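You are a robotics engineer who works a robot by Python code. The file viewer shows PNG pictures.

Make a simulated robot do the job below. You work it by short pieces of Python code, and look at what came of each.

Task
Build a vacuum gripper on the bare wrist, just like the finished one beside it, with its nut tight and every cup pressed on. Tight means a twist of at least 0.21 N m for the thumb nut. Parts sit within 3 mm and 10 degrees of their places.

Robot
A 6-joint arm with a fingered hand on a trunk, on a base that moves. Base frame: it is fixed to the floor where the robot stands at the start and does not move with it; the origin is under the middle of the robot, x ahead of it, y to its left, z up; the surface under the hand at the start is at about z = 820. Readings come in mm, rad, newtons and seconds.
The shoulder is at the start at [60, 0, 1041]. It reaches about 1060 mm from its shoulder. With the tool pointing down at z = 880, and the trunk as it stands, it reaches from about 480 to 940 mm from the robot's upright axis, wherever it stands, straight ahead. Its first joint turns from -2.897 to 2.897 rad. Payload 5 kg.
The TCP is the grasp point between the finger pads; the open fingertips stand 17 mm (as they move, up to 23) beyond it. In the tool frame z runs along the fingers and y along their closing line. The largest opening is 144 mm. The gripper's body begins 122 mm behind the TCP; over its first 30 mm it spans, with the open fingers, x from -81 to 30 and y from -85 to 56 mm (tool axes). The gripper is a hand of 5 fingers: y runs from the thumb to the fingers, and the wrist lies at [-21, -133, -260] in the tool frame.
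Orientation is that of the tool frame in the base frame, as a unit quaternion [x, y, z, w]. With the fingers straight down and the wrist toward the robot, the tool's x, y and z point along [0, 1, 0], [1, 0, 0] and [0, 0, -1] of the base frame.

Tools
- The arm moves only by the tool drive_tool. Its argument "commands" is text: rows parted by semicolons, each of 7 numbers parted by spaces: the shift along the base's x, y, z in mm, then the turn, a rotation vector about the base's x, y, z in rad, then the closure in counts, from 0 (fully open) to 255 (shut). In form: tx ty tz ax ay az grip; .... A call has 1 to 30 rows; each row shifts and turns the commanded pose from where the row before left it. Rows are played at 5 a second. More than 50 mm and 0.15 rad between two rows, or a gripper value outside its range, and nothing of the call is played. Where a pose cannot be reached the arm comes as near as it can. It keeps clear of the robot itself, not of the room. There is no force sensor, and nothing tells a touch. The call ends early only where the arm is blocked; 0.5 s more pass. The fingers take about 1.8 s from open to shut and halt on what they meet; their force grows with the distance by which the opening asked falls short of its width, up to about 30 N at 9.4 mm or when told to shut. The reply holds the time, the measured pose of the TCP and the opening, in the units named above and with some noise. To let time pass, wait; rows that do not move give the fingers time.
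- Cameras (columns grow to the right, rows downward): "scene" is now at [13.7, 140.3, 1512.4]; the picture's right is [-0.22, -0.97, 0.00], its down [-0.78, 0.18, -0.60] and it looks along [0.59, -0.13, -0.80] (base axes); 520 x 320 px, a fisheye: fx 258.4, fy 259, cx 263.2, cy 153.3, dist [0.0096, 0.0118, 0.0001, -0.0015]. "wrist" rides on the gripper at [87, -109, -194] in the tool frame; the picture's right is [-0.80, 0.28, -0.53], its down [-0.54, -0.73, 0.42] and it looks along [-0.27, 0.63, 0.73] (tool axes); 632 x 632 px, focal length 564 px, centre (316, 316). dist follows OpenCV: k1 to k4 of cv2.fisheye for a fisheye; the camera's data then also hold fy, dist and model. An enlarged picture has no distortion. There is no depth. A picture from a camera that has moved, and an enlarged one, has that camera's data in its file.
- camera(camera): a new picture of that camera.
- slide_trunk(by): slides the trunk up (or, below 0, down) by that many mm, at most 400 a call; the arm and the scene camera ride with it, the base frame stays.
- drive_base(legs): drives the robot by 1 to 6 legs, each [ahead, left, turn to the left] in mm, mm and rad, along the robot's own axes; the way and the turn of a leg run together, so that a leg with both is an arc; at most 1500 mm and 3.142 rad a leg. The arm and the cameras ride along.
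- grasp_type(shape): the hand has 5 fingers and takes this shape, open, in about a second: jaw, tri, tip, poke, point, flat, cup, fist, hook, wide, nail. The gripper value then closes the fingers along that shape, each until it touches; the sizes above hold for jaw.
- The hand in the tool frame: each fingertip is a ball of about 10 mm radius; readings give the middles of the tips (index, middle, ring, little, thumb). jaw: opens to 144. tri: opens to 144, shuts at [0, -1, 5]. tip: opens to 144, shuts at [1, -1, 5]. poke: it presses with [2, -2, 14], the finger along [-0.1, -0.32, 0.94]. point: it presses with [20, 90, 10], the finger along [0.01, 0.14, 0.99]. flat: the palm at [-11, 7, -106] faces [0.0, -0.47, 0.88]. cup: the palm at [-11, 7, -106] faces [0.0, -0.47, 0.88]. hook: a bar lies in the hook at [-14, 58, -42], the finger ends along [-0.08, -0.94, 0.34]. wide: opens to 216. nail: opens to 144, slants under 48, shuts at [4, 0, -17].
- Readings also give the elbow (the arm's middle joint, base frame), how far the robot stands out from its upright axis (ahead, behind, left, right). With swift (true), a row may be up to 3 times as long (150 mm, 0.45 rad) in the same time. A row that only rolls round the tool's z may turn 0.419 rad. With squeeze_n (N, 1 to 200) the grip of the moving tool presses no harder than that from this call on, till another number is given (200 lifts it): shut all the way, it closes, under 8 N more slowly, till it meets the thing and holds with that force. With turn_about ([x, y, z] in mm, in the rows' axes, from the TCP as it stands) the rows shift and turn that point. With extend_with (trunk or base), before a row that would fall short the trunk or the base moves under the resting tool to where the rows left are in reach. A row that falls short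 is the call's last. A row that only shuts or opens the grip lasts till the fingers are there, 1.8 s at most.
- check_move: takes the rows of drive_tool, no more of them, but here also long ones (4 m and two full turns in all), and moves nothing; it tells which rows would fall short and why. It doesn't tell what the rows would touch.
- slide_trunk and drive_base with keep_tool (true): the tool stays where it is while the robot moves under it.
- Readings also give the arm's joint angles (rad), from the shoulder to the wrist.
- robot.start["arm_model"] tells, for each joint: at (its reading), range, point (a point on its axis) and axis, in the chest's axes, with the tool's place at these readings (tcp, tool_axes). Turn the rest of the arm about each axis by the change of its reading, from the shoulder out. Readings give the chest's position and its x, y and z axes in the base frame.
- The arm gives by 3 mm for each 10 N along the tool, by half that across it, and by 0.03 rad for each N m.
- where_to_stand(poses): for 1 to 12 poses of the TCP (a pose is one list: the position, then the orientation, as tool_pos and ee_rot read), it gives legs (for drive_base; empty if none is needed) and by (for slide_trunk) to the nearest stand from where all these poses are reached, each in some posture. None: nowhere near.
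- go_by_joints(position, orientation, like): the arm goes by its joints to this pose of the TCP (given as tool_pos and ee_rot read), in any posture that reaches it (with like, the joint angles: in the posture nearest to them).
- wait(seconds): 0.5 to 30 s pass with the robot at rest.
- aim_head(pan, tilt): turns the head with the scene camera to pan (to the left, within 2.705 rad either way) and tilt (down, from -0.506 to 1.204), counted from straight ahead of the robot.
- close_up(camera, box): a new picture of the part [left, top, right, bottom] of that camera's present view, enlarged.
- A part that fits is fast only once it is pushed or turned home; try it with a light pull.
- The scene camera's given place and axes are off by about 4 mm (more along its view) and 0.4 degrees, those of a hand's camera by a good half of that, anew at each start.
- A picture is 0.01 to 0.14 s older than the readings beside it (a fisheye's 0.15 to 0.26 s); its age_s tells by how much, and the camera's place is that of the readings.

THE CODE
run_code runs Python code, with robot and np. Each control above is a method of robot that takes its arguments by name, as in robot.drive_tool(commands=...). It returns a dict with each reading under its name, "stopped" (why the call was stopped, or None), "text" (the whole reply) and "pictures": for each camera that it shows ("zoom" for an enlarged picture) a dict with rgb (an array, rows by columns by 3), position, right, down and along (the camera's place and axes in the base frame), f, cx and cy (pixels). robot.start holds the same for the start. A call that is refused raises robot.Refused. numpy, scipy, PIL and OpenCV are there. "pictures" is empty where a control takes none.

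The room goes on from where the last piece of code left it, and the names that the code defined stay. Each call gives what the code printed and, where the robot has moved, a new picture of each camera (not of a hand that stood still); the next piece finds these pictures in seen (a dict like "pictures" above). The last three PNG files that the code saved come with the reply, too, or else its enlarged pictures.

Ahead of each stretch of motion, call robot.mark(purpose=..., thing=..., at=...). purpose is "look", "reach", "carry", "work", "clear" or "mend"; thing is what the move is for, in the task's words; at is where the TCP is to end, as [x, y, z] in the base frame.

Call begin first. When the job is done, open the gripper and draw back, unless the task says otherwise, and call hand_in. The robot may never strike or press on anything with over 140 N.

Request:
begin()

```text
The code runs in /workdir/runs/start0.
t: 0.0
tool_pos: [505.5, 187.9, 1178.6]
ee_rot: [0.707, 0.707, 0.0, 0.0]
grip_width: 143.5
shape: jaw
fingertips: [[8.8, 81.1, 5.5], [-15.6, 82.2, 5.9], [-38.9, 83.0, -1.6], [-61.3, 80.8, -25.2], [-0.7, -82.7, 3.4]]
joint angles: [-0.489, -0.271, 0.0, 1.822, -0.668, 1.21, 0.246]
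elbow: [8.8, -25.7, 1392.8]
trunk travel left (down, up): [-450.0, 140.0]
robot x, y, heading: [1.1, 0.5, 0.003]
stands out: [613.0, 319.0, 319.0, 319.0]
chest position: [0.6, 1.3, 1040.8]
chest axes: [[1.0, 0.0, -0.0003], [0.0, 1.0, -0.0007], [0.0003, 0.0007, 1.0]]
head pan, tilt: [-0.223, 0.922]
at 0 s; pictures: scene, wrist
```

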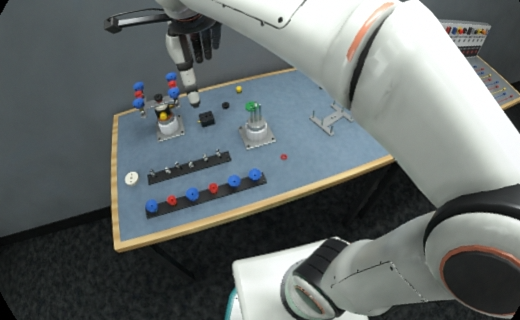

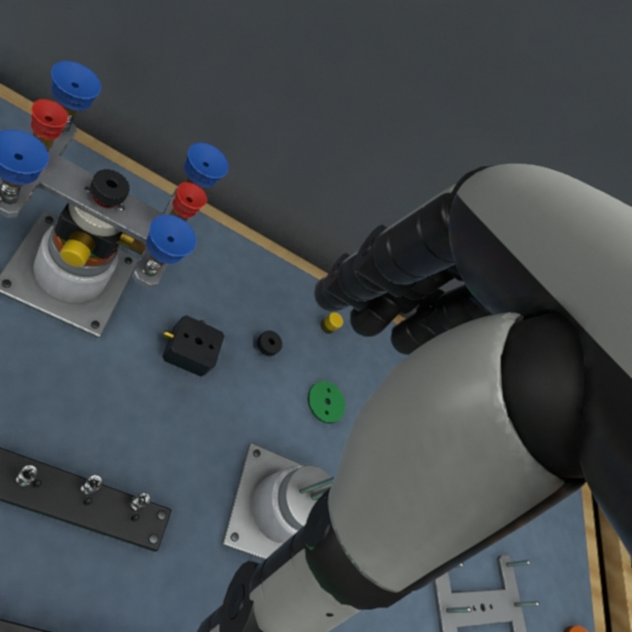

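```python
print(robot.start.keys())
print(robot.start['arm_model'])
for k,v in robot.start['pictures'].items():
    print(k, {a:(b if a!='rgb' else b.shape) for a,b in v.items()})
r=robot.close_up(camera='scene', box=[110,60,230,150])
r=robot.close_up(camera='scene', box=[200,70,360,170])
r=robot.close_up(camera='scene', box=[110,135,290,230])
print(r['text'])
```

```text
dict_keys(['stopped', 'text', 't', 'tool_pos', 'ee_rot', 'grip_width', 'shape', 'fingertips', 'joint angles', 'elbow', 'trunk travel left (down, up)', 'robot x, y, heading', 'stands out', 'chest position', 'chest axes', 'head pan, tilt', 'pictures', 'arm_model'])
{'at': [-0.48852, -0.27105, 0.0, 1.82212, -0.66811, 1.20882, 0.24679], 'range': [[-2.86234, 2.86234], [-1.46608, 2.05949], [0.0, 0.0], [0.03491, 2.56563], [-2.86234, 2.86234], [-2.86234, 2.86234], [-3.00197, 3.00197]], 'point': [[59.7, -0.6, -171.4], [59.6, -0.8, 0.3], [34.5, -14.2, 102.5], [9.2, -27.8, 351.5], [124.4, 33.4, 393.3], [370.7, 164.3, 399.0], [412.9, 164.4, 343.1]], 'axis': [[0.0003, 0.0007, -1.0], [-0.4693, 0.883, 0.0005], [0.0, 0.0, 0.0], [-0.4693, 0.883, 0.0005], [0.8829, 0.4692, 0.0203], [0.1321, 0.8403, -0.5258], [0.602, 0.001, -0.7985]], 'slides': [False, False, False, False, False, False, False], 'tcp': [504.1, 185.9, 138.8], 'tool_axes': [[-0.0002, 1.0, 0.0011], [1.0, 0.0002, 0.0003], [0.0003, 0.0011, -1.0]]}
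scene {'position': array([  13.7,  140.3, 1512.4]), 'right': array([-2.224e-01, -9.750e-01,  8.000e-04]), 'down': array([-0.7773,  0.1768, -0.6038]), 'along': array([ 0.5885, -0.1349, -0.7971]), 'f': 258.4, 'cx': 263.2, 'cy': 153.3, 'fy': 259.0, 'dist': array([ 0.0096,  0.0118,  0.0001, -0.0015]), 'model': 'fisheye', 'age_s': 0.202, 'rgb': (320, 520, 3)}
wrist {'position': array([ 397.5,  275.1, 1373.6]), 'right': array([ 0.2841, -0.7961,  0.5342]), 'down': array([-0.7246, -0.5432, -0.4243]), 'along': array([ 0.6279, -0.2665, -0.7312]), 'f': 563.8, 'cx': 316.0, 'cy': 316.0, 'age_s': 0.029, 'rgb': (632, 632, 3)}
2.52 times; it has an f, cx and cy of its own
at 0 s; pictures: 002_zoom.png, 003_zoom.png, 004_zoom.png
```

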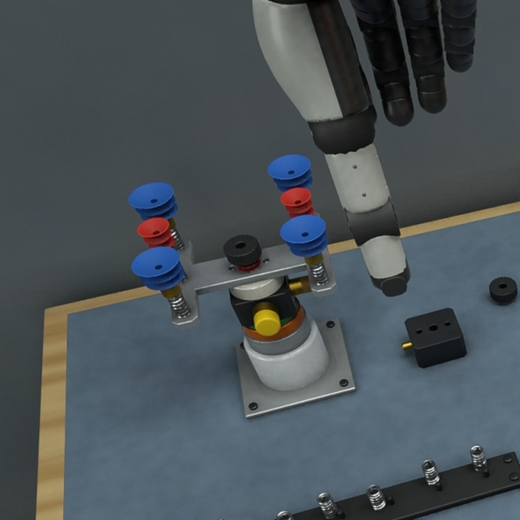

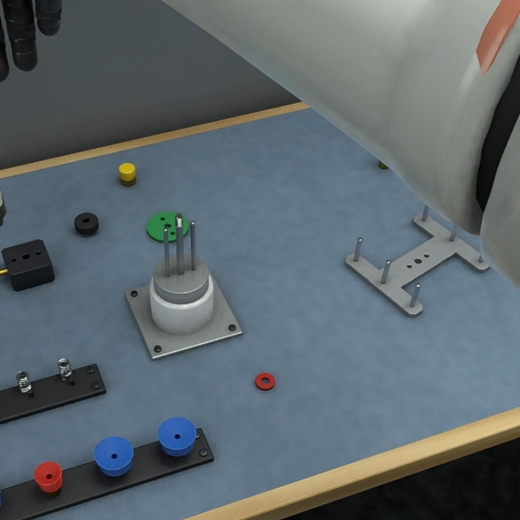

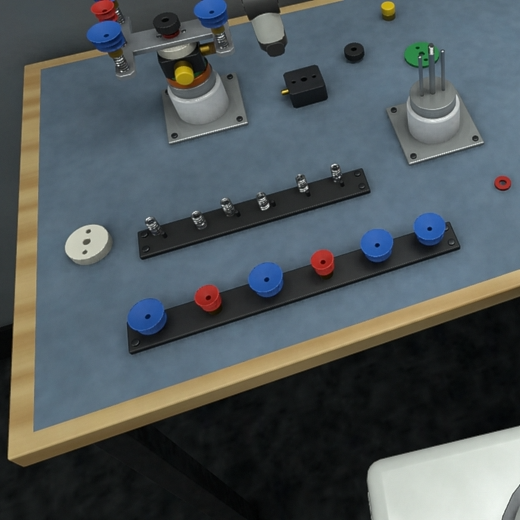

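```python
import os
from PIL import Image
import cv2
Z={}
def zoom(cam, box, name=None, scale=None):
    r=robot.close_up(camera=cam, box=[int(b) for b in box])
    p=r['pictures']['zoom']
    if name:
        Z[name]=p
        im=Image.fromarray(p['rgb'])
        if scale: im=im.resize((int(im.width*scale),int(im.height*scale)),Image.LANCZOS)
        im.save(name+'.png')
    return p
p=zoom('scene',[125,65,195,145],'m_s',2)
print({a:(b if a!='rgb' else b.shape) for a,b in p.items()})
p=zoom('wrist',[20,150,170,300],'m_w',1.6)
p=zoom('wrist',[0,50,240,340],'m_w2',1.6)
print({a:(b if a!='rgb' else b.shape) for a,b in p.items()})
```

```text
{'position': array([  13.7,  140.3, 1512.4]), 'right': array([-2.224e-01, -9.750e-01,  8.000e-04]), 'down': array([-0.7773,  0.1768, -0.6038]), 'along': array([ 0.5885, -0.1349, -0.7971]), 'f': 1446.3, 'cx': 900.4, 'cy': 567.4, 'age_s': 0.202, 'rgb': (520, 520, 3)}
{'position': array([ 397.5,  275.1, 1373.6]), 'right': array([ 0.2841, -0.7961,  0.5342]), 'down': array([-0.7246, -0.5432, -0.4243]), 'along': array([ 0.6279, -0.2665, -0.7312]), 'f': 1228.6, 'cx': 688.7, 'cy': 579.7, 'age_s': 0.029, 'rgb': (632, 632, 3)}
at 0 s; pictures: m_s.png, m_w.png, m_w2.png
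```

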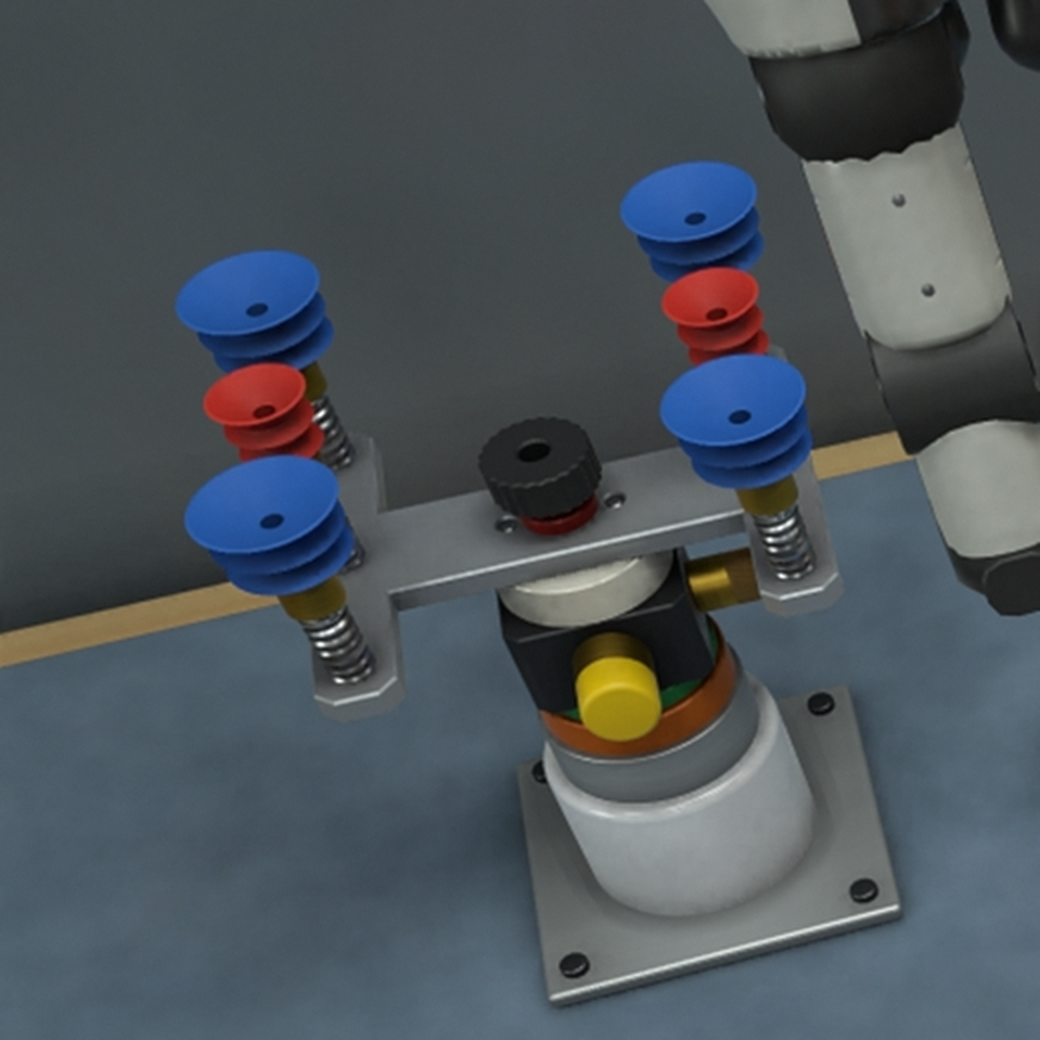

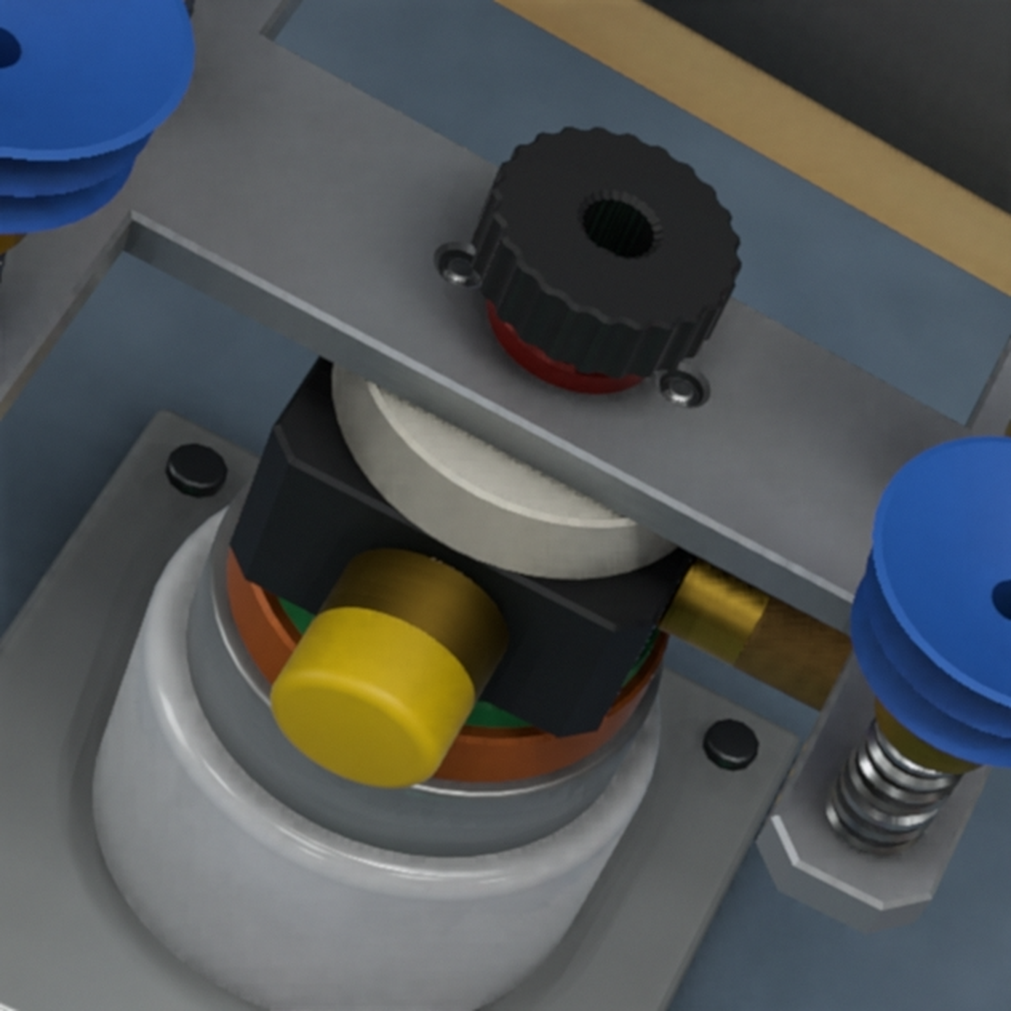

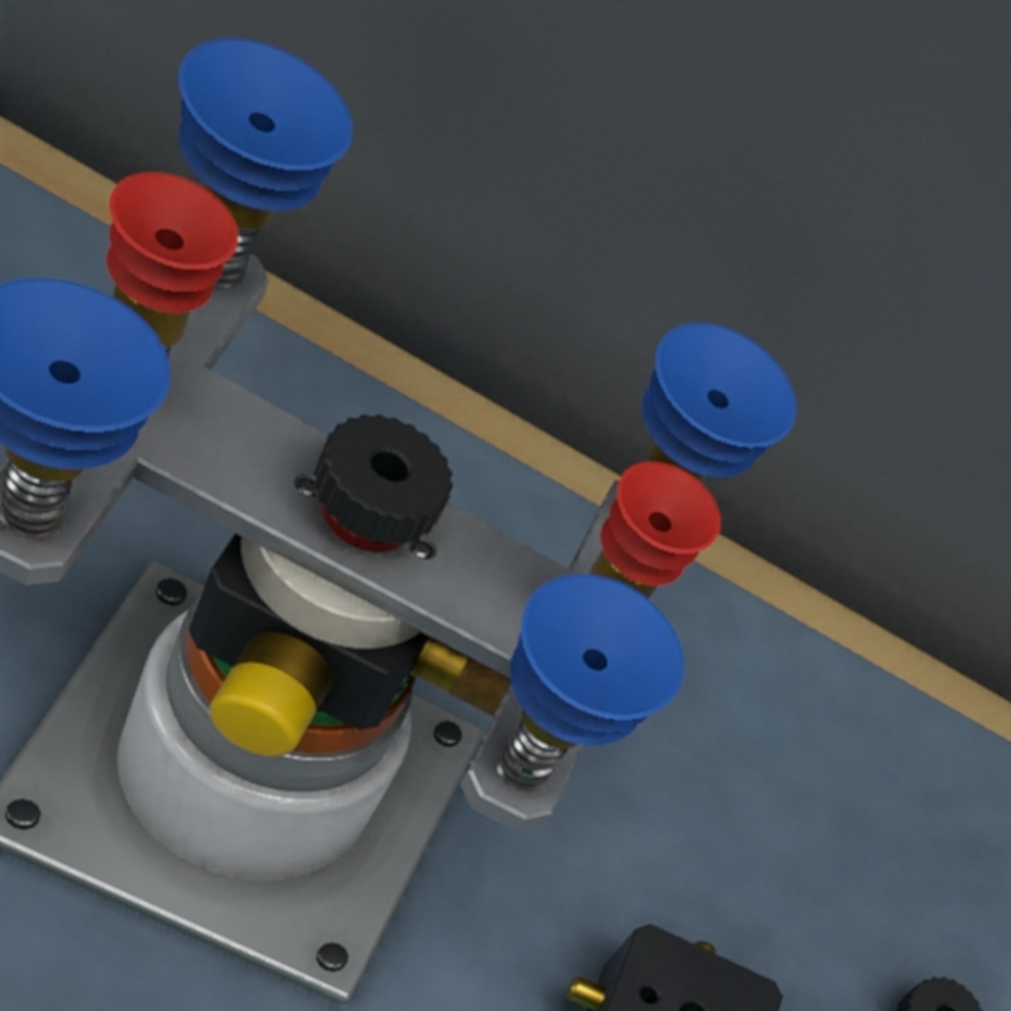

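```python
p=zoom('wrist',[150,290,360,440],'a',1.6)
p=zoom('wrist',[420,520,632,632],'b',1.6)
p=zoom('wrist',[0,420,360,632],'c',1.6)
```

```text
at 0 s; pictures: a.png, b.png, c.png
```

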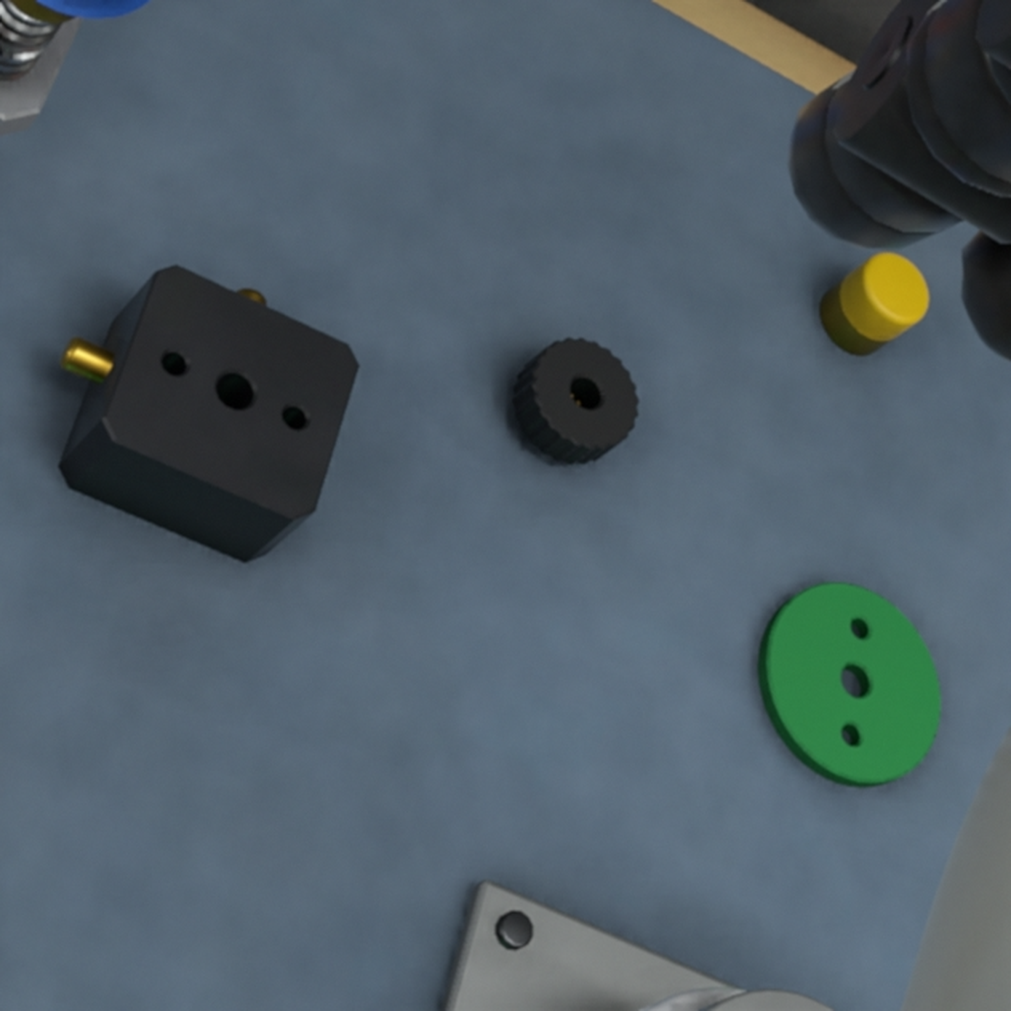

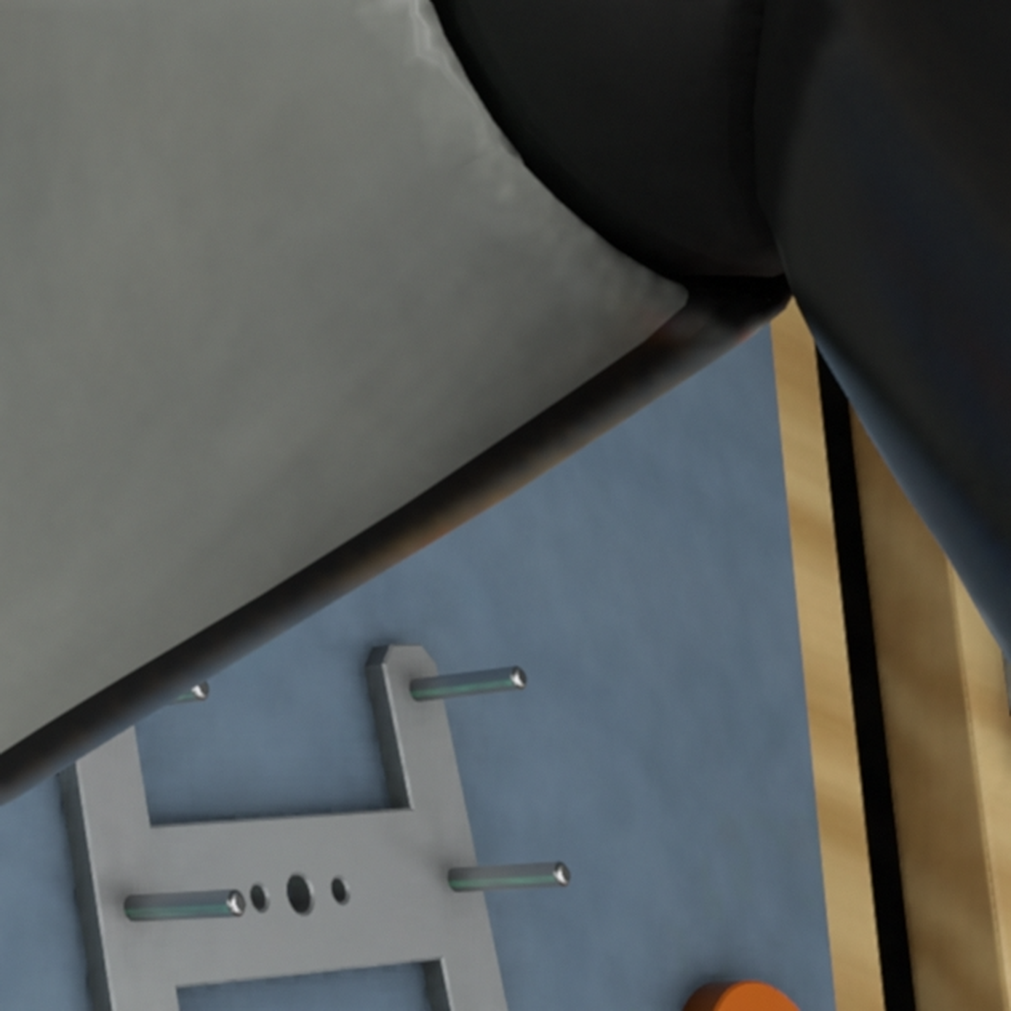

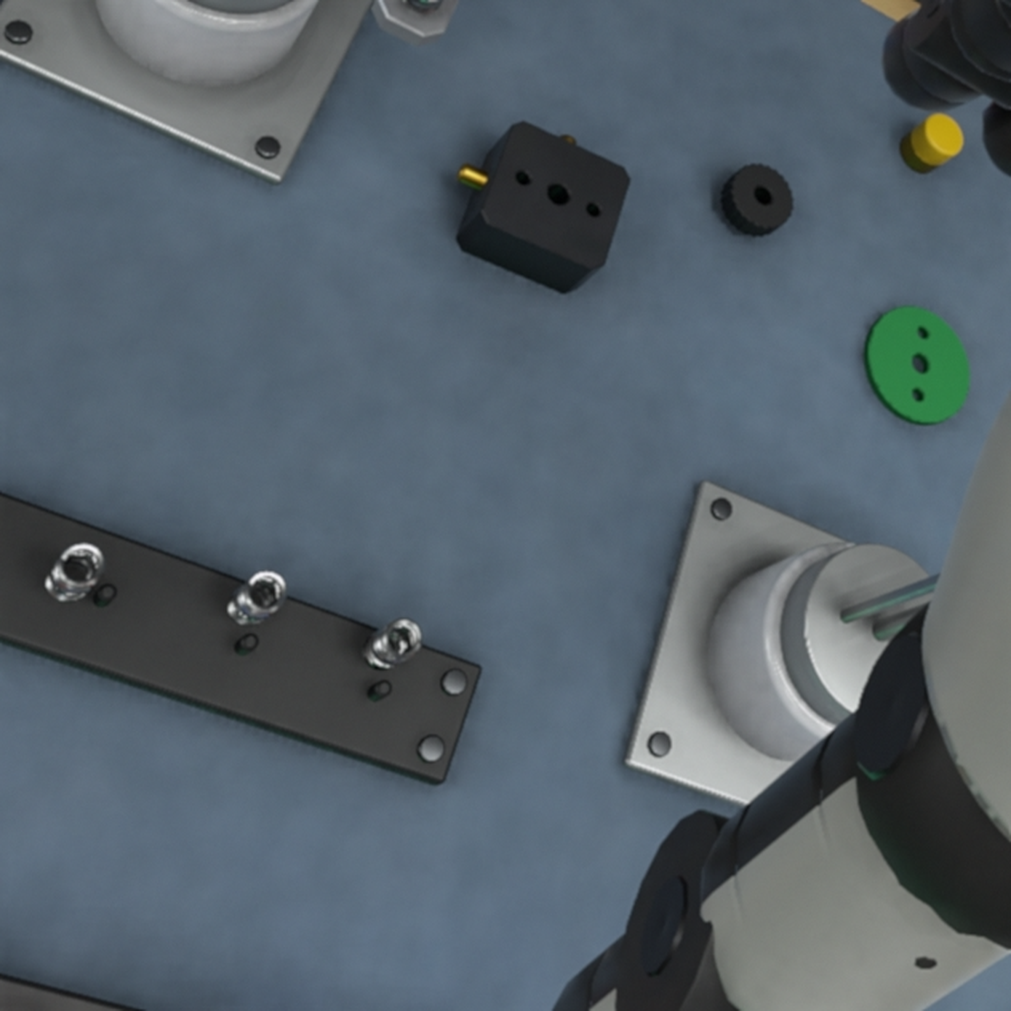

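```python
p=zoom('wrist',[0,440,180,560],'a',1.6)
p=zoom('scene',[225,85,295,155],'b',2)
p=zoom('scene',[115,140,215,225],'c',2)
```

```text
at 0 s; pictures: a.png, b.png, c.png
```

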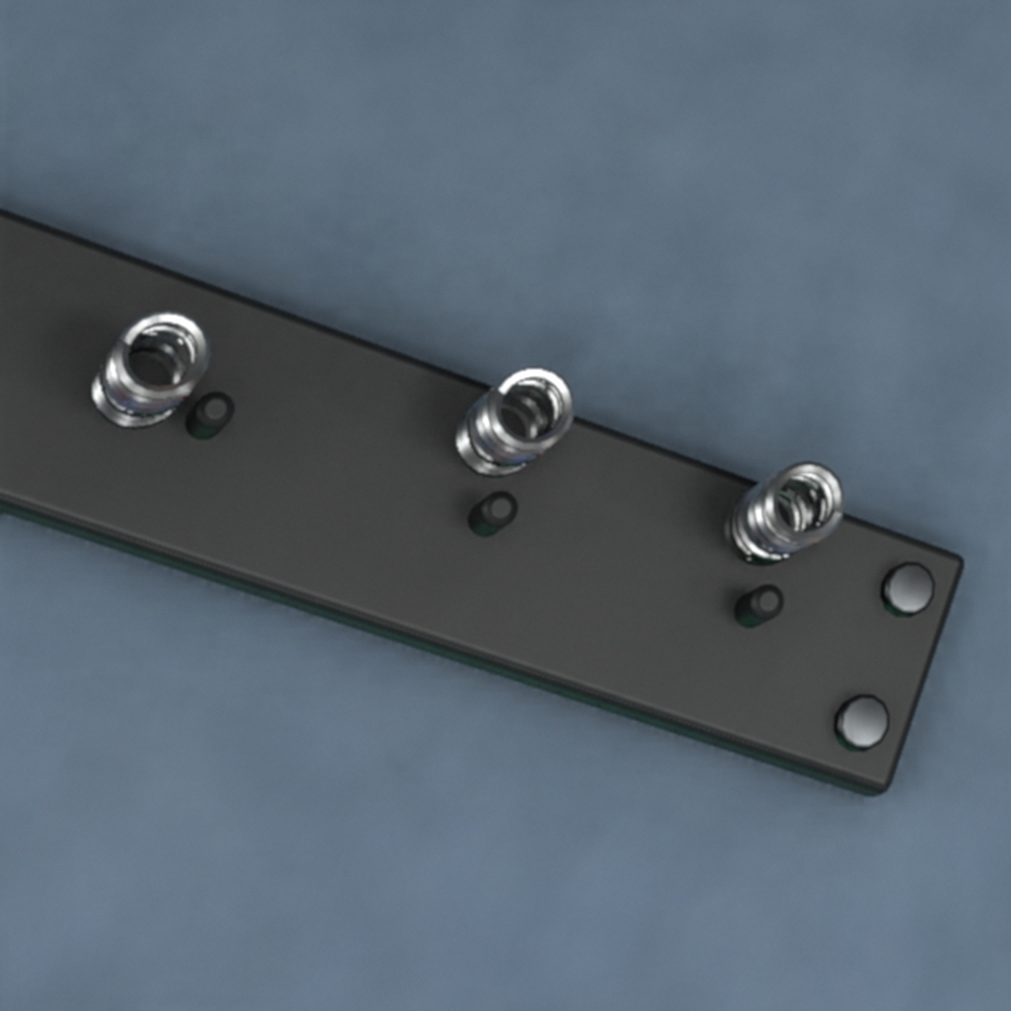

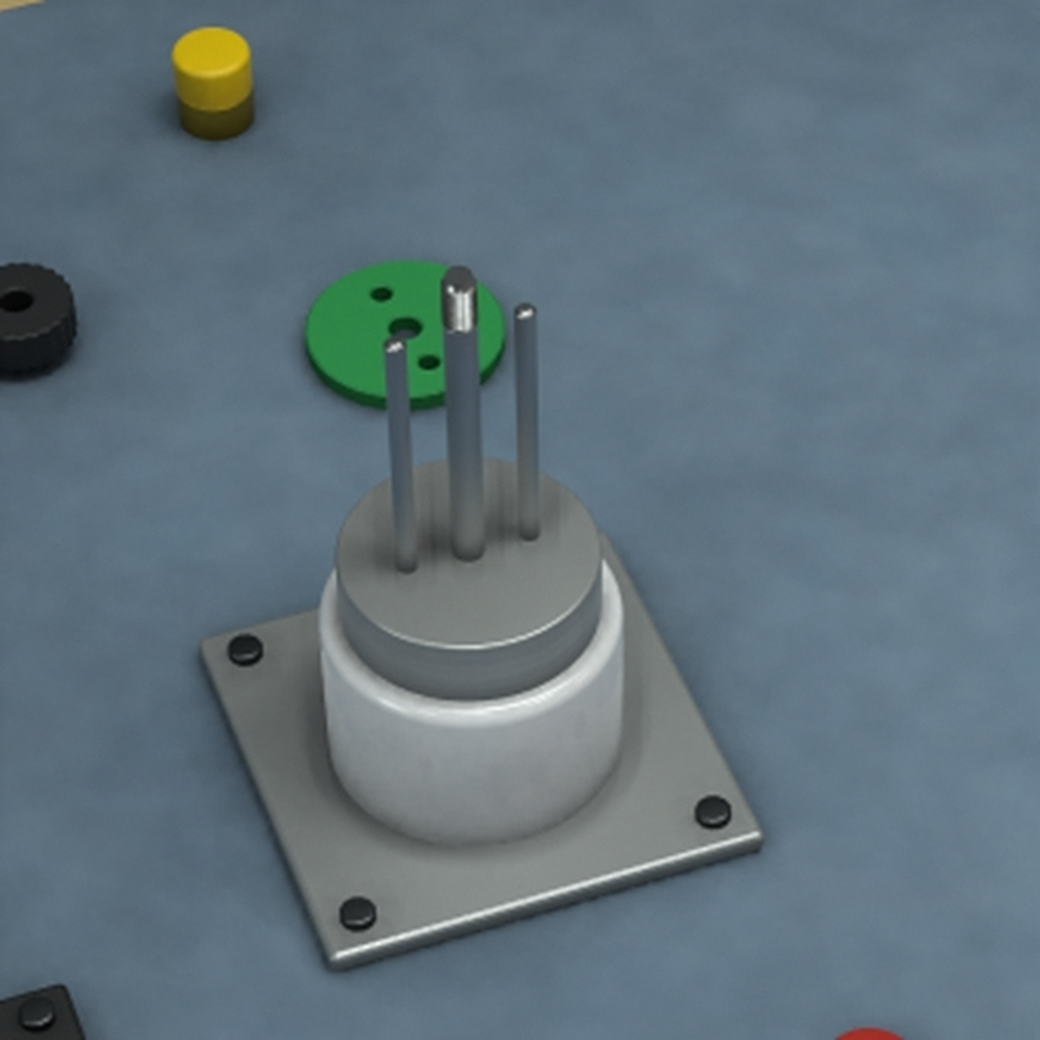

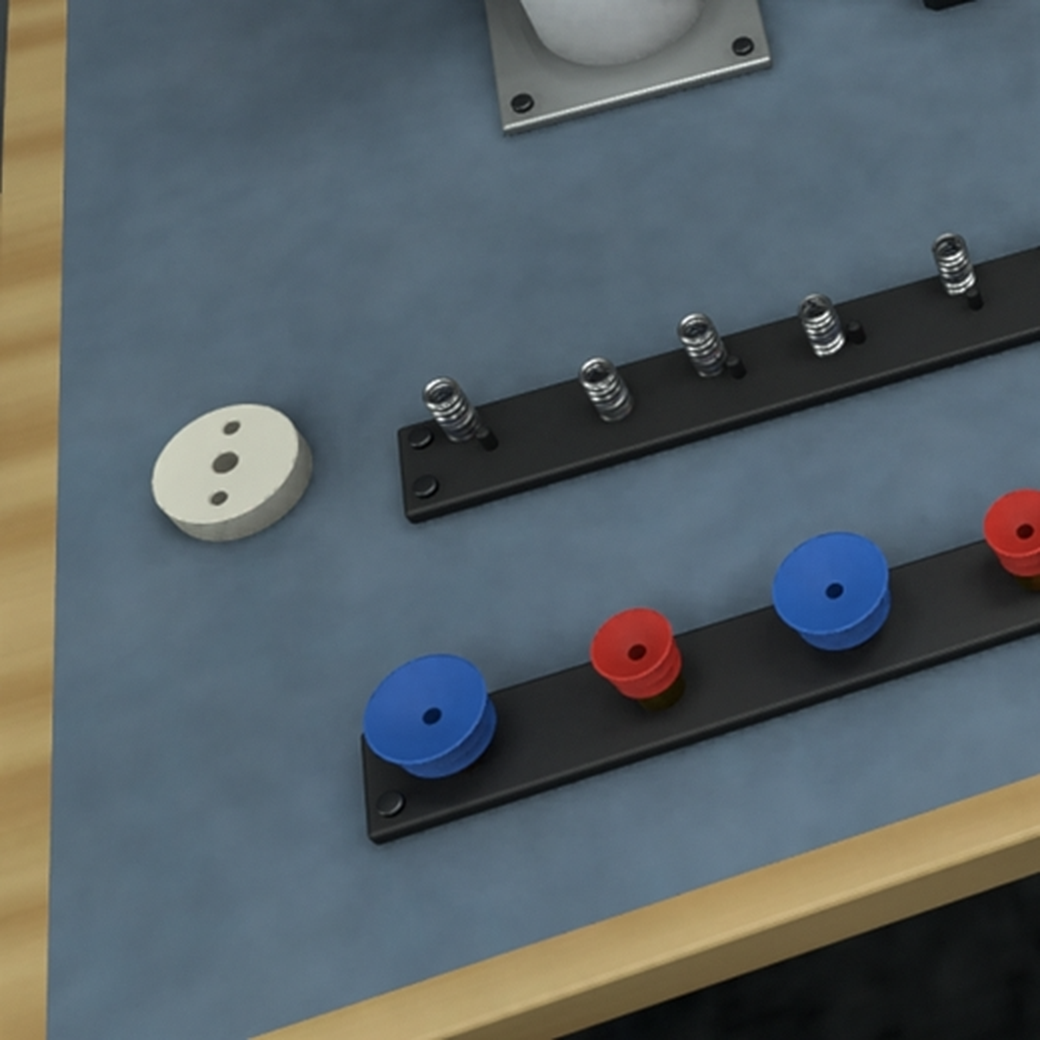

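```python
lib = r'''
import numpy as np, cv2, pickle
from PIL import Image, ImageDraw
from scipy.spatial.transform import Rotation as Rot
from scipy.optimize import least_squares
def camR(c):
    M=np.array([c['right'],c['down'],c['along']],float).T
    U,S,Vt=np.linalg.svd(M); return U@Vt
def proj(c,P):
    P=np.atleast_2d(np.array(P,float))
    q=(P-c['position'])@camR(c)
    if c.get('model')=='fisheye':
        r=np.hypot(q[:,0],q[:,1]); th=np.arctan2(r,q[:,2]); k=c['dist']
        td=th*(1+k[0]*th**2+k[1]*th**4+k[2]*th**6+k[3]*th**8)
        return np.stack([c['f']*td*q[:,0]/r+c['cx'],c['fy']*td*q[:,1]/r+c['cy']],1)
    return np.stack([c['f']*q[:,0]/q[:,2]+c['cx'],c['f']*q[:,1]/q[:,2]+c['cy']],1)
def ray(c,u,v):
    if c.get('model')=='fisheye':
        x=(u-c['cx'])/c['f']; y=(v-c['cy'])/c['fy']; td=np.hypot(x,y); th=td; k=c['dist']
        for i in range(20): th=td/(1+k[0]*th**2+k[1]*th**4+k[2]*th**6+k[3]*th**8)
        d=np.array([np.sin(th)*x/td,np.sin(th)*y/td,np.cos(th)])
    else:
        d=np.array([(u-c['cx'])/c['f'],(v-c['cy'])/c['f'],1.])
    d=camR(c)@d
    return np.array(c['position'],float),d/np.linalg.norm(d)
def hit(c,u,v,z):
    o,d=ray(c,u,v); return o+d*(z-o[2])/d[2]
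def tri(rays):
    A=np.zeros((3,3));b=np.zeros(3)
    for o,d in rays:
        M=np.eye(3)-np.outer(d,d);A+=M;b+=M@o
    p=np.linalg.solve(A,b)
    return p,[round(float(np.linalg.norm(np.cross(p-o,d))),2) for o,d in rays]
def scaled(p,s):
    q=dict(p); im=Image.fromarray(p['rgb']); W,H=int(round(im.width*s)),int(round(im.height*s))
    q['rgb']=np.array(im.resize((W,H),Image.LANCZOS)); q['f']=p['f']*s; q['cx']=p['cx']*s; q['cy']=p['cy']*s
    return q
'''
open('lib.py','w').write(lib); exec(lib)
np.set_printoptions(precision=2,suppress=True,linewidth=160)
S0=robot.start['pictures']['scene']; W0=robot.start['pictures']['wrist']
p=zoom('scene',[290,60,390,160],'a',2)
p=zoom('scene',[400,10,520,130],'b',2)
print(hit(S0,258,140,820),hit(S0,170,130,820),hit(S0,330,120,820),hit(W0,578,630,825))
for n,(u,v) in dict(fl=(113,115),nl=(115,250),nr=(395,158),far=(295,68)).items(): print(n,hit(S0,u,v,820))
print(hit(W0,590,520,820),hit(W0,597,630,820))
```

```text
[585.76  27.91 820.  ] [710.91 342.82 820.  ] [ 624.05 -262.61  820.  ] [ 669.38 -441.16  825.  ]
fl [873.8  615.03 820.  ]
nl [271.72 532.96 820.  ]
nr [ 398.29 -437.46  820.  ]
far [ 984.11 -235.99  820.  ]
[ 843.73 -477.69  820.  ] [ 686.46 -487.43  820.  ]
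at 0 s; pictures: a.png, b.png
```

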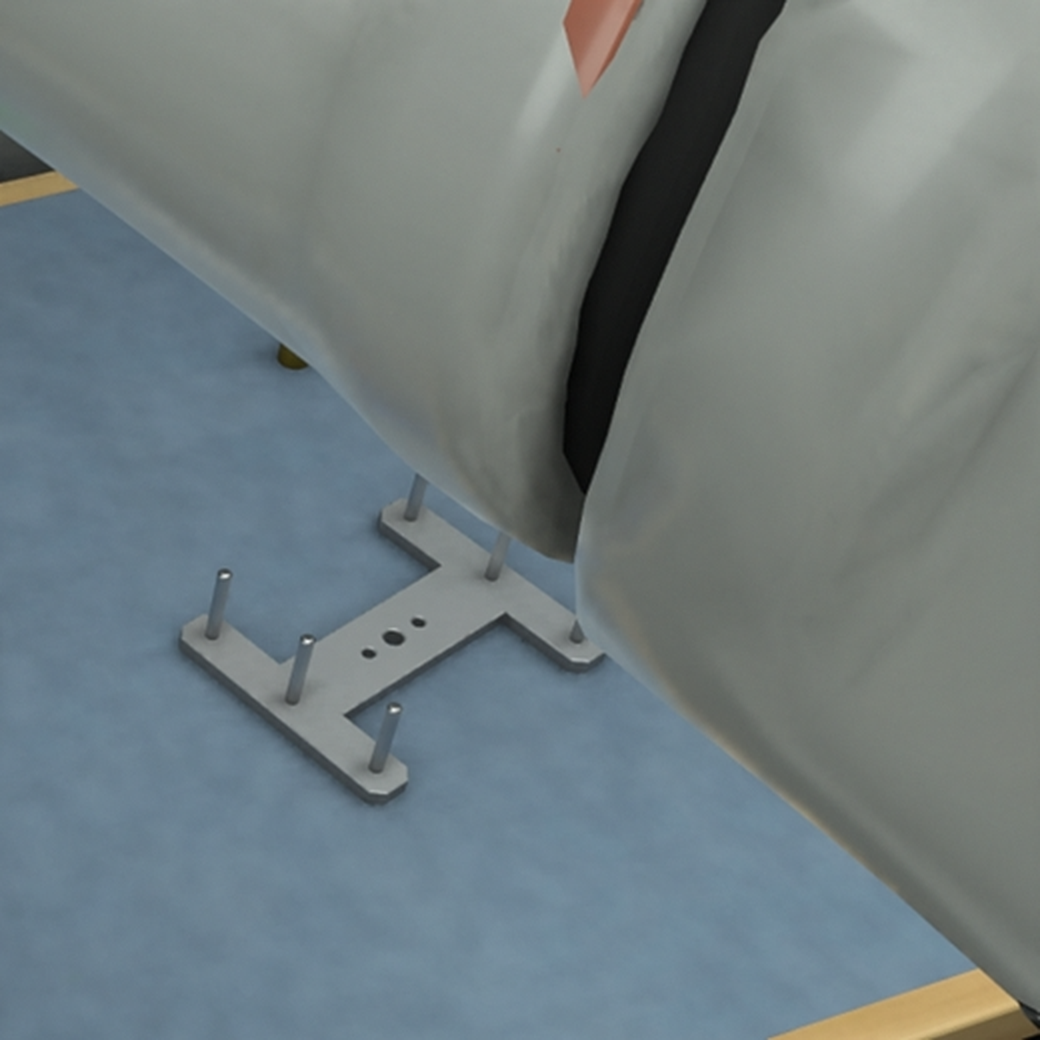

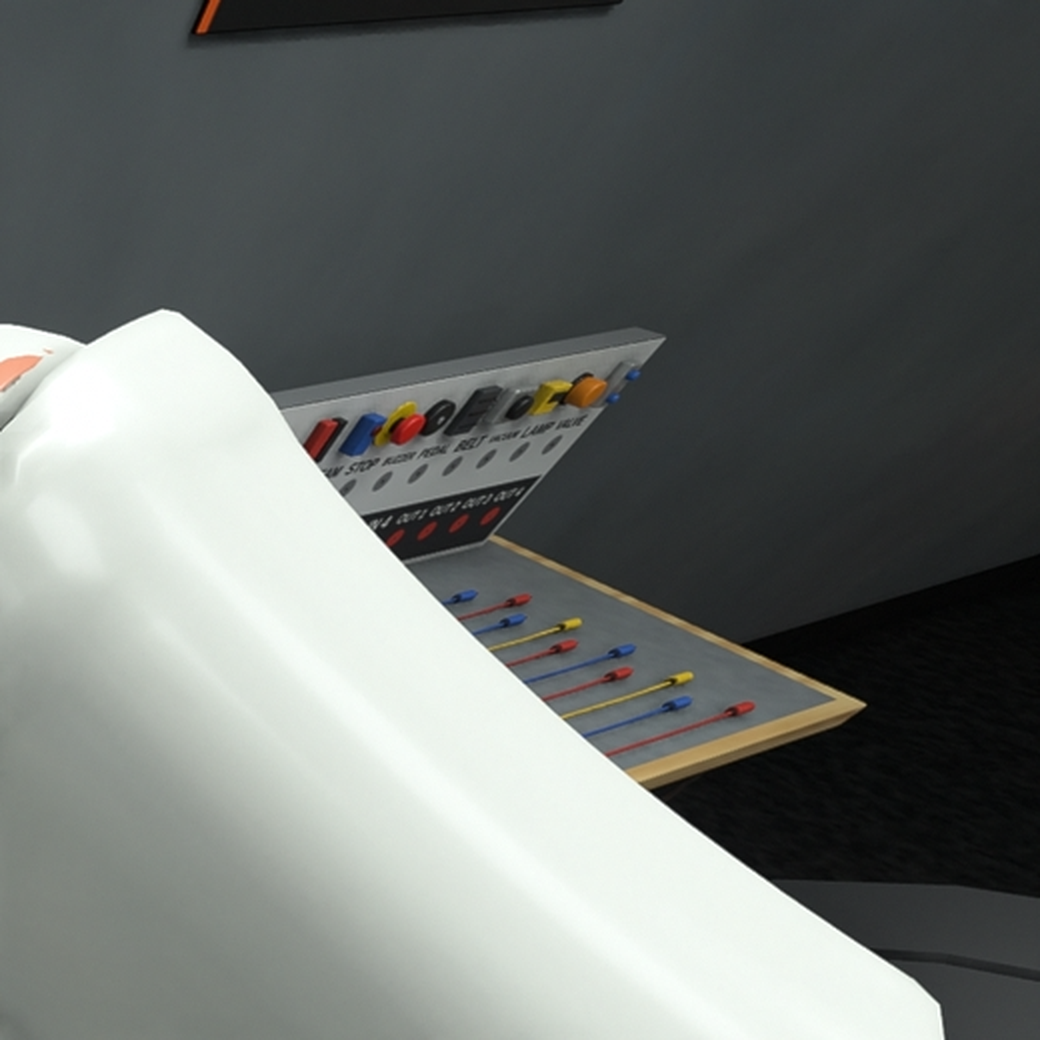

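```python
ms=scaled(Z['m_s'],2); mw=scaled(Z['m_w2'],1.6)
pairs={'scr_nl':((574,965),(22,813)),'scr_nr':((863,890),(332,956)),'scr_fr':((820,703),(447,733)),
'nut':((534,450),(390,465)),'pinL':((507,524),(305,485)),'pinR':((616,499),(425,550)),
'c_nl':((271,521),(64,372)),'c_ml':((264,412),(169,239)),'c_fl':((257,309),(261,122)),
'c_nr':((740,416),(595,659)),'c_mr':((716,314),(660,521)),'c_fr':((695,218),(718,399)),
'plug':((620,708),(258,718)),'fr_in_l':((392,595),(137,459))}
for k,(a,b) in pairs.items():
    print(k,*tri([ray(ms,*a),ray(mw,*b)]))
```

```text
scr_nl [690.15 389.87 804.64] [0.48, 0.48]
scr_nr [700.73 297.52 806.55] [0.01, 0.01]
scr_fr [794.51 309.65 804.42] [0.12, 0.12]
nut [742.71 349.67 964.02] [0.31, 0.31]
pinL [741.11 365.7  940.4 ] [0.16, 0.16]
pinR [743.7  333.46 942.03] [0.46, 0.46]
c_nl [686.58 405.33 995.29] [0.07, 0.07]
c_ml [737.74 412.58 992.68] [0.08, 0.08]
c_fl [788.51 419.57 991.05] [0.06, 0.06]
c_nr [699.27 281.64 998.65] [0.63, 0.63]
c_mr [748.17 288.05 997.77] [0.92, 0.92]
c_fr [797.03 294.18 997.05] [1.04, 1.04]
plug [697.49 344.   902.51] [0.39, 0.39]
fr_in_l [721.55 398.92 936.46] [0.52, 0.52]
at 0 s; pictures: none, as the robot has not moved
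```

```python
np.set_printoptions(precision=4,suppress=True,linewidth=160)
for i in range(4):
    r=robot.camera(camera='wrist'); c=r['pictures']['wrist']; print(c['position'],c['along'],c['right'])
    r=robot.camera(camera='scene'); c=r['pictures']['scene']; print(c['position'],c['along'],c['right'])
print(r.keys()); print(r['text'])
r=robot.check_move(commands='0 0 -10 0 0 0 0'); print(r)
print(robot.start['tool_pos'],robot.start['ee_rot'],robot.start['joint angles'])
print([m for m in dir(robot) if not m.startswith('_')])
import time
```

```text
[ 397.5  275.1 1373.6] [ 0.6279 -0.2665 -0.7312] [ 0.2841 -0.7961  0.5342]
[  13.7  140.3 1512.4] [ 0.5885 -0.1349 -0.7971] [-0.2224 -0.975   0.0008]
[ 397.5  275.1 1373.6] [ 0.6279 -0.2665 -0.7312] [ 0.2841 -0.7961  0.5342]
[  13.7  140.3 1512.4] [ 0.5885 -0.1349 -0.7971] [-0.2224 -0.975   0.0008]
[ 397.5  275.1 1373.6] [ 0.6279 -0.2665 -0.7312] [ 0.2841 -0.7961  0.5342]
[  13.7  140.3 1512.4] [ 0.5885 -0.1349 -0.7971] [-0.2224 -0.975   0.0008]
[ 397.5  275.1 1373.6] [ 0.6279 -0.2665 -0.7312] [ 0.2841 -0.7961  0.5342]
[  13.7  140.3 1512.4] [ 0.5885 -0.1349 -0.7971] [-0.2224 -0.975   0.0008]
dict_keys(['stopped', 'text', 'taken', 'pictures'])
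taken
{'stopped': None, 'text': 'every row is in reach\nfingertips at the last pose, as now bent (base frame): [[586.0, 196.0, 1164.0], [587.0, 171.0, 1163.0], [588.0, 148.0, 1169.0], [585.0, 126.0, 1195.0], [422.0, 187.0, 1166.0]]', 'every row is in reach': '', 'fingertips at the last pose, as now bent (base frame)': [[586.0, 196.0, 1164.0], [587.0, 171.0, 1163.0], [588.0, 148.0, 1169.0], [585.0, 126.0, 1195.0], [422.0, 187.0, 1166.0]], 'pictures': {}}
[505.5, 187.9, 1178.6] [0.707, 0.707, 0.0, 0.0] [-0.489, -0.271, 0.0, 1.822, -0.668, 1.21, 0.246]
['Refused', 'start']
at 0 s; pictures: scene, wrist
```

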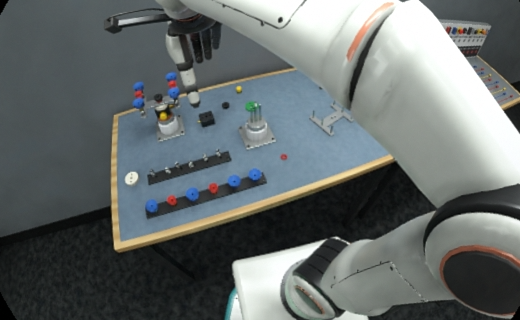

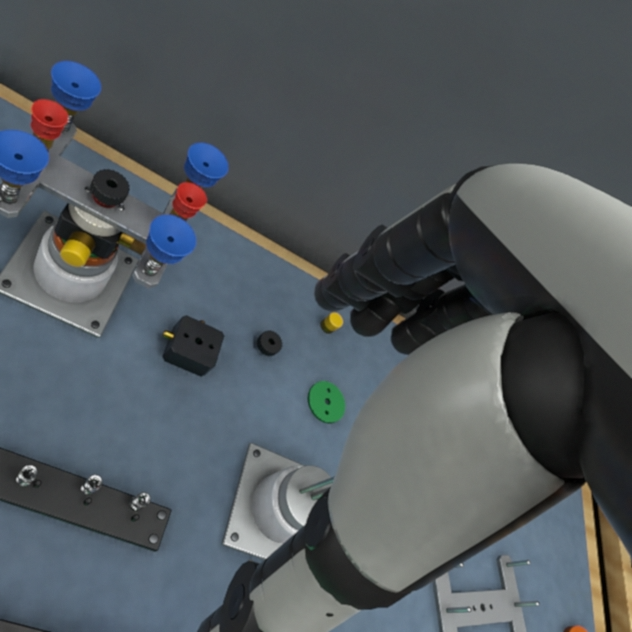

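```python
np.set_printoptions(precision=2,suppress=True,linewidth=160)
CUR={'scene':S0,'wrist':W0}
DB={}
def zat(cam,P,name=None,half=None,save=None,scale=None):
    c=CUR[cam]; u,v=proj(c,P)[0]
    H,W=c['rgb'].shape[:2]
    if half is None: half=52 if cam=='wrist' else 36
    u=min(max(u,half),W-half); v=min(max(v,half),H-half)
    box=[int(round(u-half)),int(round(v-half))]; box+= [box[0]+2*half,box[1]+2*half]
    p=robot.close_up(camera=cam,box=box)['pictures']['zoom']
    if name: DB[name]=p
    if save:
        q=scaled(p,scale or (1000/p['rgb'].shape[0])); Image.fromarray(q['rgb']).save(save+'.png')
    return p
def tiles(cam,tag,u0,v0,u1,v1,size,step):
    out=[]
    for v in range(v0,v1,step):
        for u in range(u0,u1,step):
            H,W=CUR[cam]['rgb'].shape[:2]
            uu=min(u,W-size); vv=min(v,H-size)
            out.append(robot.close_up(camera=cam,box=[uu,vv,uu+size,vv+size])['pictures']['zoom'])
    DB[tag]=out
    return out
t=time.time()
T=tiles('scene','S0',110,60,360,230,72,45); print(len(T),time.time()-t,[round(p['f']) for p in T])
T=tiles('wrist','W0',0,40,380,620,104,70); print(len(T),time.time()-t,T[0]['f'])
DB['W0']+=tiles('wrist','tmp',420,528,600,530,104,55)
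pickle.dump(DB,open('DB.pkl','wb'))
def view(tag,P,half_mm=30,size=800):
    """virtual camera looking straight at P, made from the stored tiles"""
    T=DB[tag] if isinstance(DB[tag],list) else [DB[tag]]
    o=np.array(T[0]['position'],float); P=np.array(P,float); z=P-o; d=np.linalg.norm(z); z/=d
    x=np.cross(z,[0,0,1.]); x/=np.linalg.norm(x); y=np.cross(z,x)
    f=size/2/half_mm*d
    c=dict(position=o,right=x,down=y,along=z,f=f,cx=size/2,cy=size/2)
    Kv=np.array([[f,0,size/2-.5],[0,f,size/2-.5],[0,0,1]]); Rv=np.array([x,y,z]).T
    acc=np.zeros((size,size,3),np.float32); ww=np.zeros((size,size),np.float32)
    for p in T:
        K=np.array([[p['f'],0,p['cx']-.5],[0,p['f'],p['cy']-.5],[0,0,1]])
        Hm=K@camR(p).T@Rv@np.linalg.inv(Kv)
        h,w=p['rgb'].shape[:2]
        yy,xx=np.mgrid[:h,:w]; m=(np.minimum(np.minimum(xx,w-1-xx),np.minimum(yy,h-1-yy))/h).astype(np.float32)**2*(p['f']/1000)**4
        wm=cv2.warpPerspective(m,Hm,(size,size),flags=cv2.INTER_LINEAR|cv2.WARP_INVERSE_MAP)
        if wm.max()<=0: continue
        im=cv2.warpPerspective(p['rgb'].astype(np.float32),Hm,(size,size),flags=cv2.INTER_CUBIC|cv2.WARP_INVERSE_MAP)
        acc+=im*wm[...,None]; ww+=wm
    c['rgb']=np.clip(acc/np.maximum(ww,1e-12)[...,None],0,255).astype(np.uint8)
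    return c
def save(c,name,gamma=1.0):
    im=c['rgb'] if isinstance(c,dict) else c
    if gamma!=1: im=(255*(im/255.)**gamma).astype(np.uint8)
    Image.fromarray(im).save(name+'.png')
v1=view('S0',[742,350,900],110,1000); save(v1,'a',.8)
v2=view('W0',[742,350,900],110,1000); save(v2,'b',.8)
v3=view('S0',[610,20,870],90,1000); save(v3,'c',.8)
```

```text
24 37.747862100601196 [1375, 1607, 1727, 1739, 1647, 1429, 1470, 1686, 1813, 1826, 1722, 1521, 1433, 1657, 1792, 1804, 1694, 1483, 1320, 1550, 1647, 1662, 1573, 1373]
54 94.782479763031 3426.0
at 0 s; pictures: a.png, b.png, c.png
```

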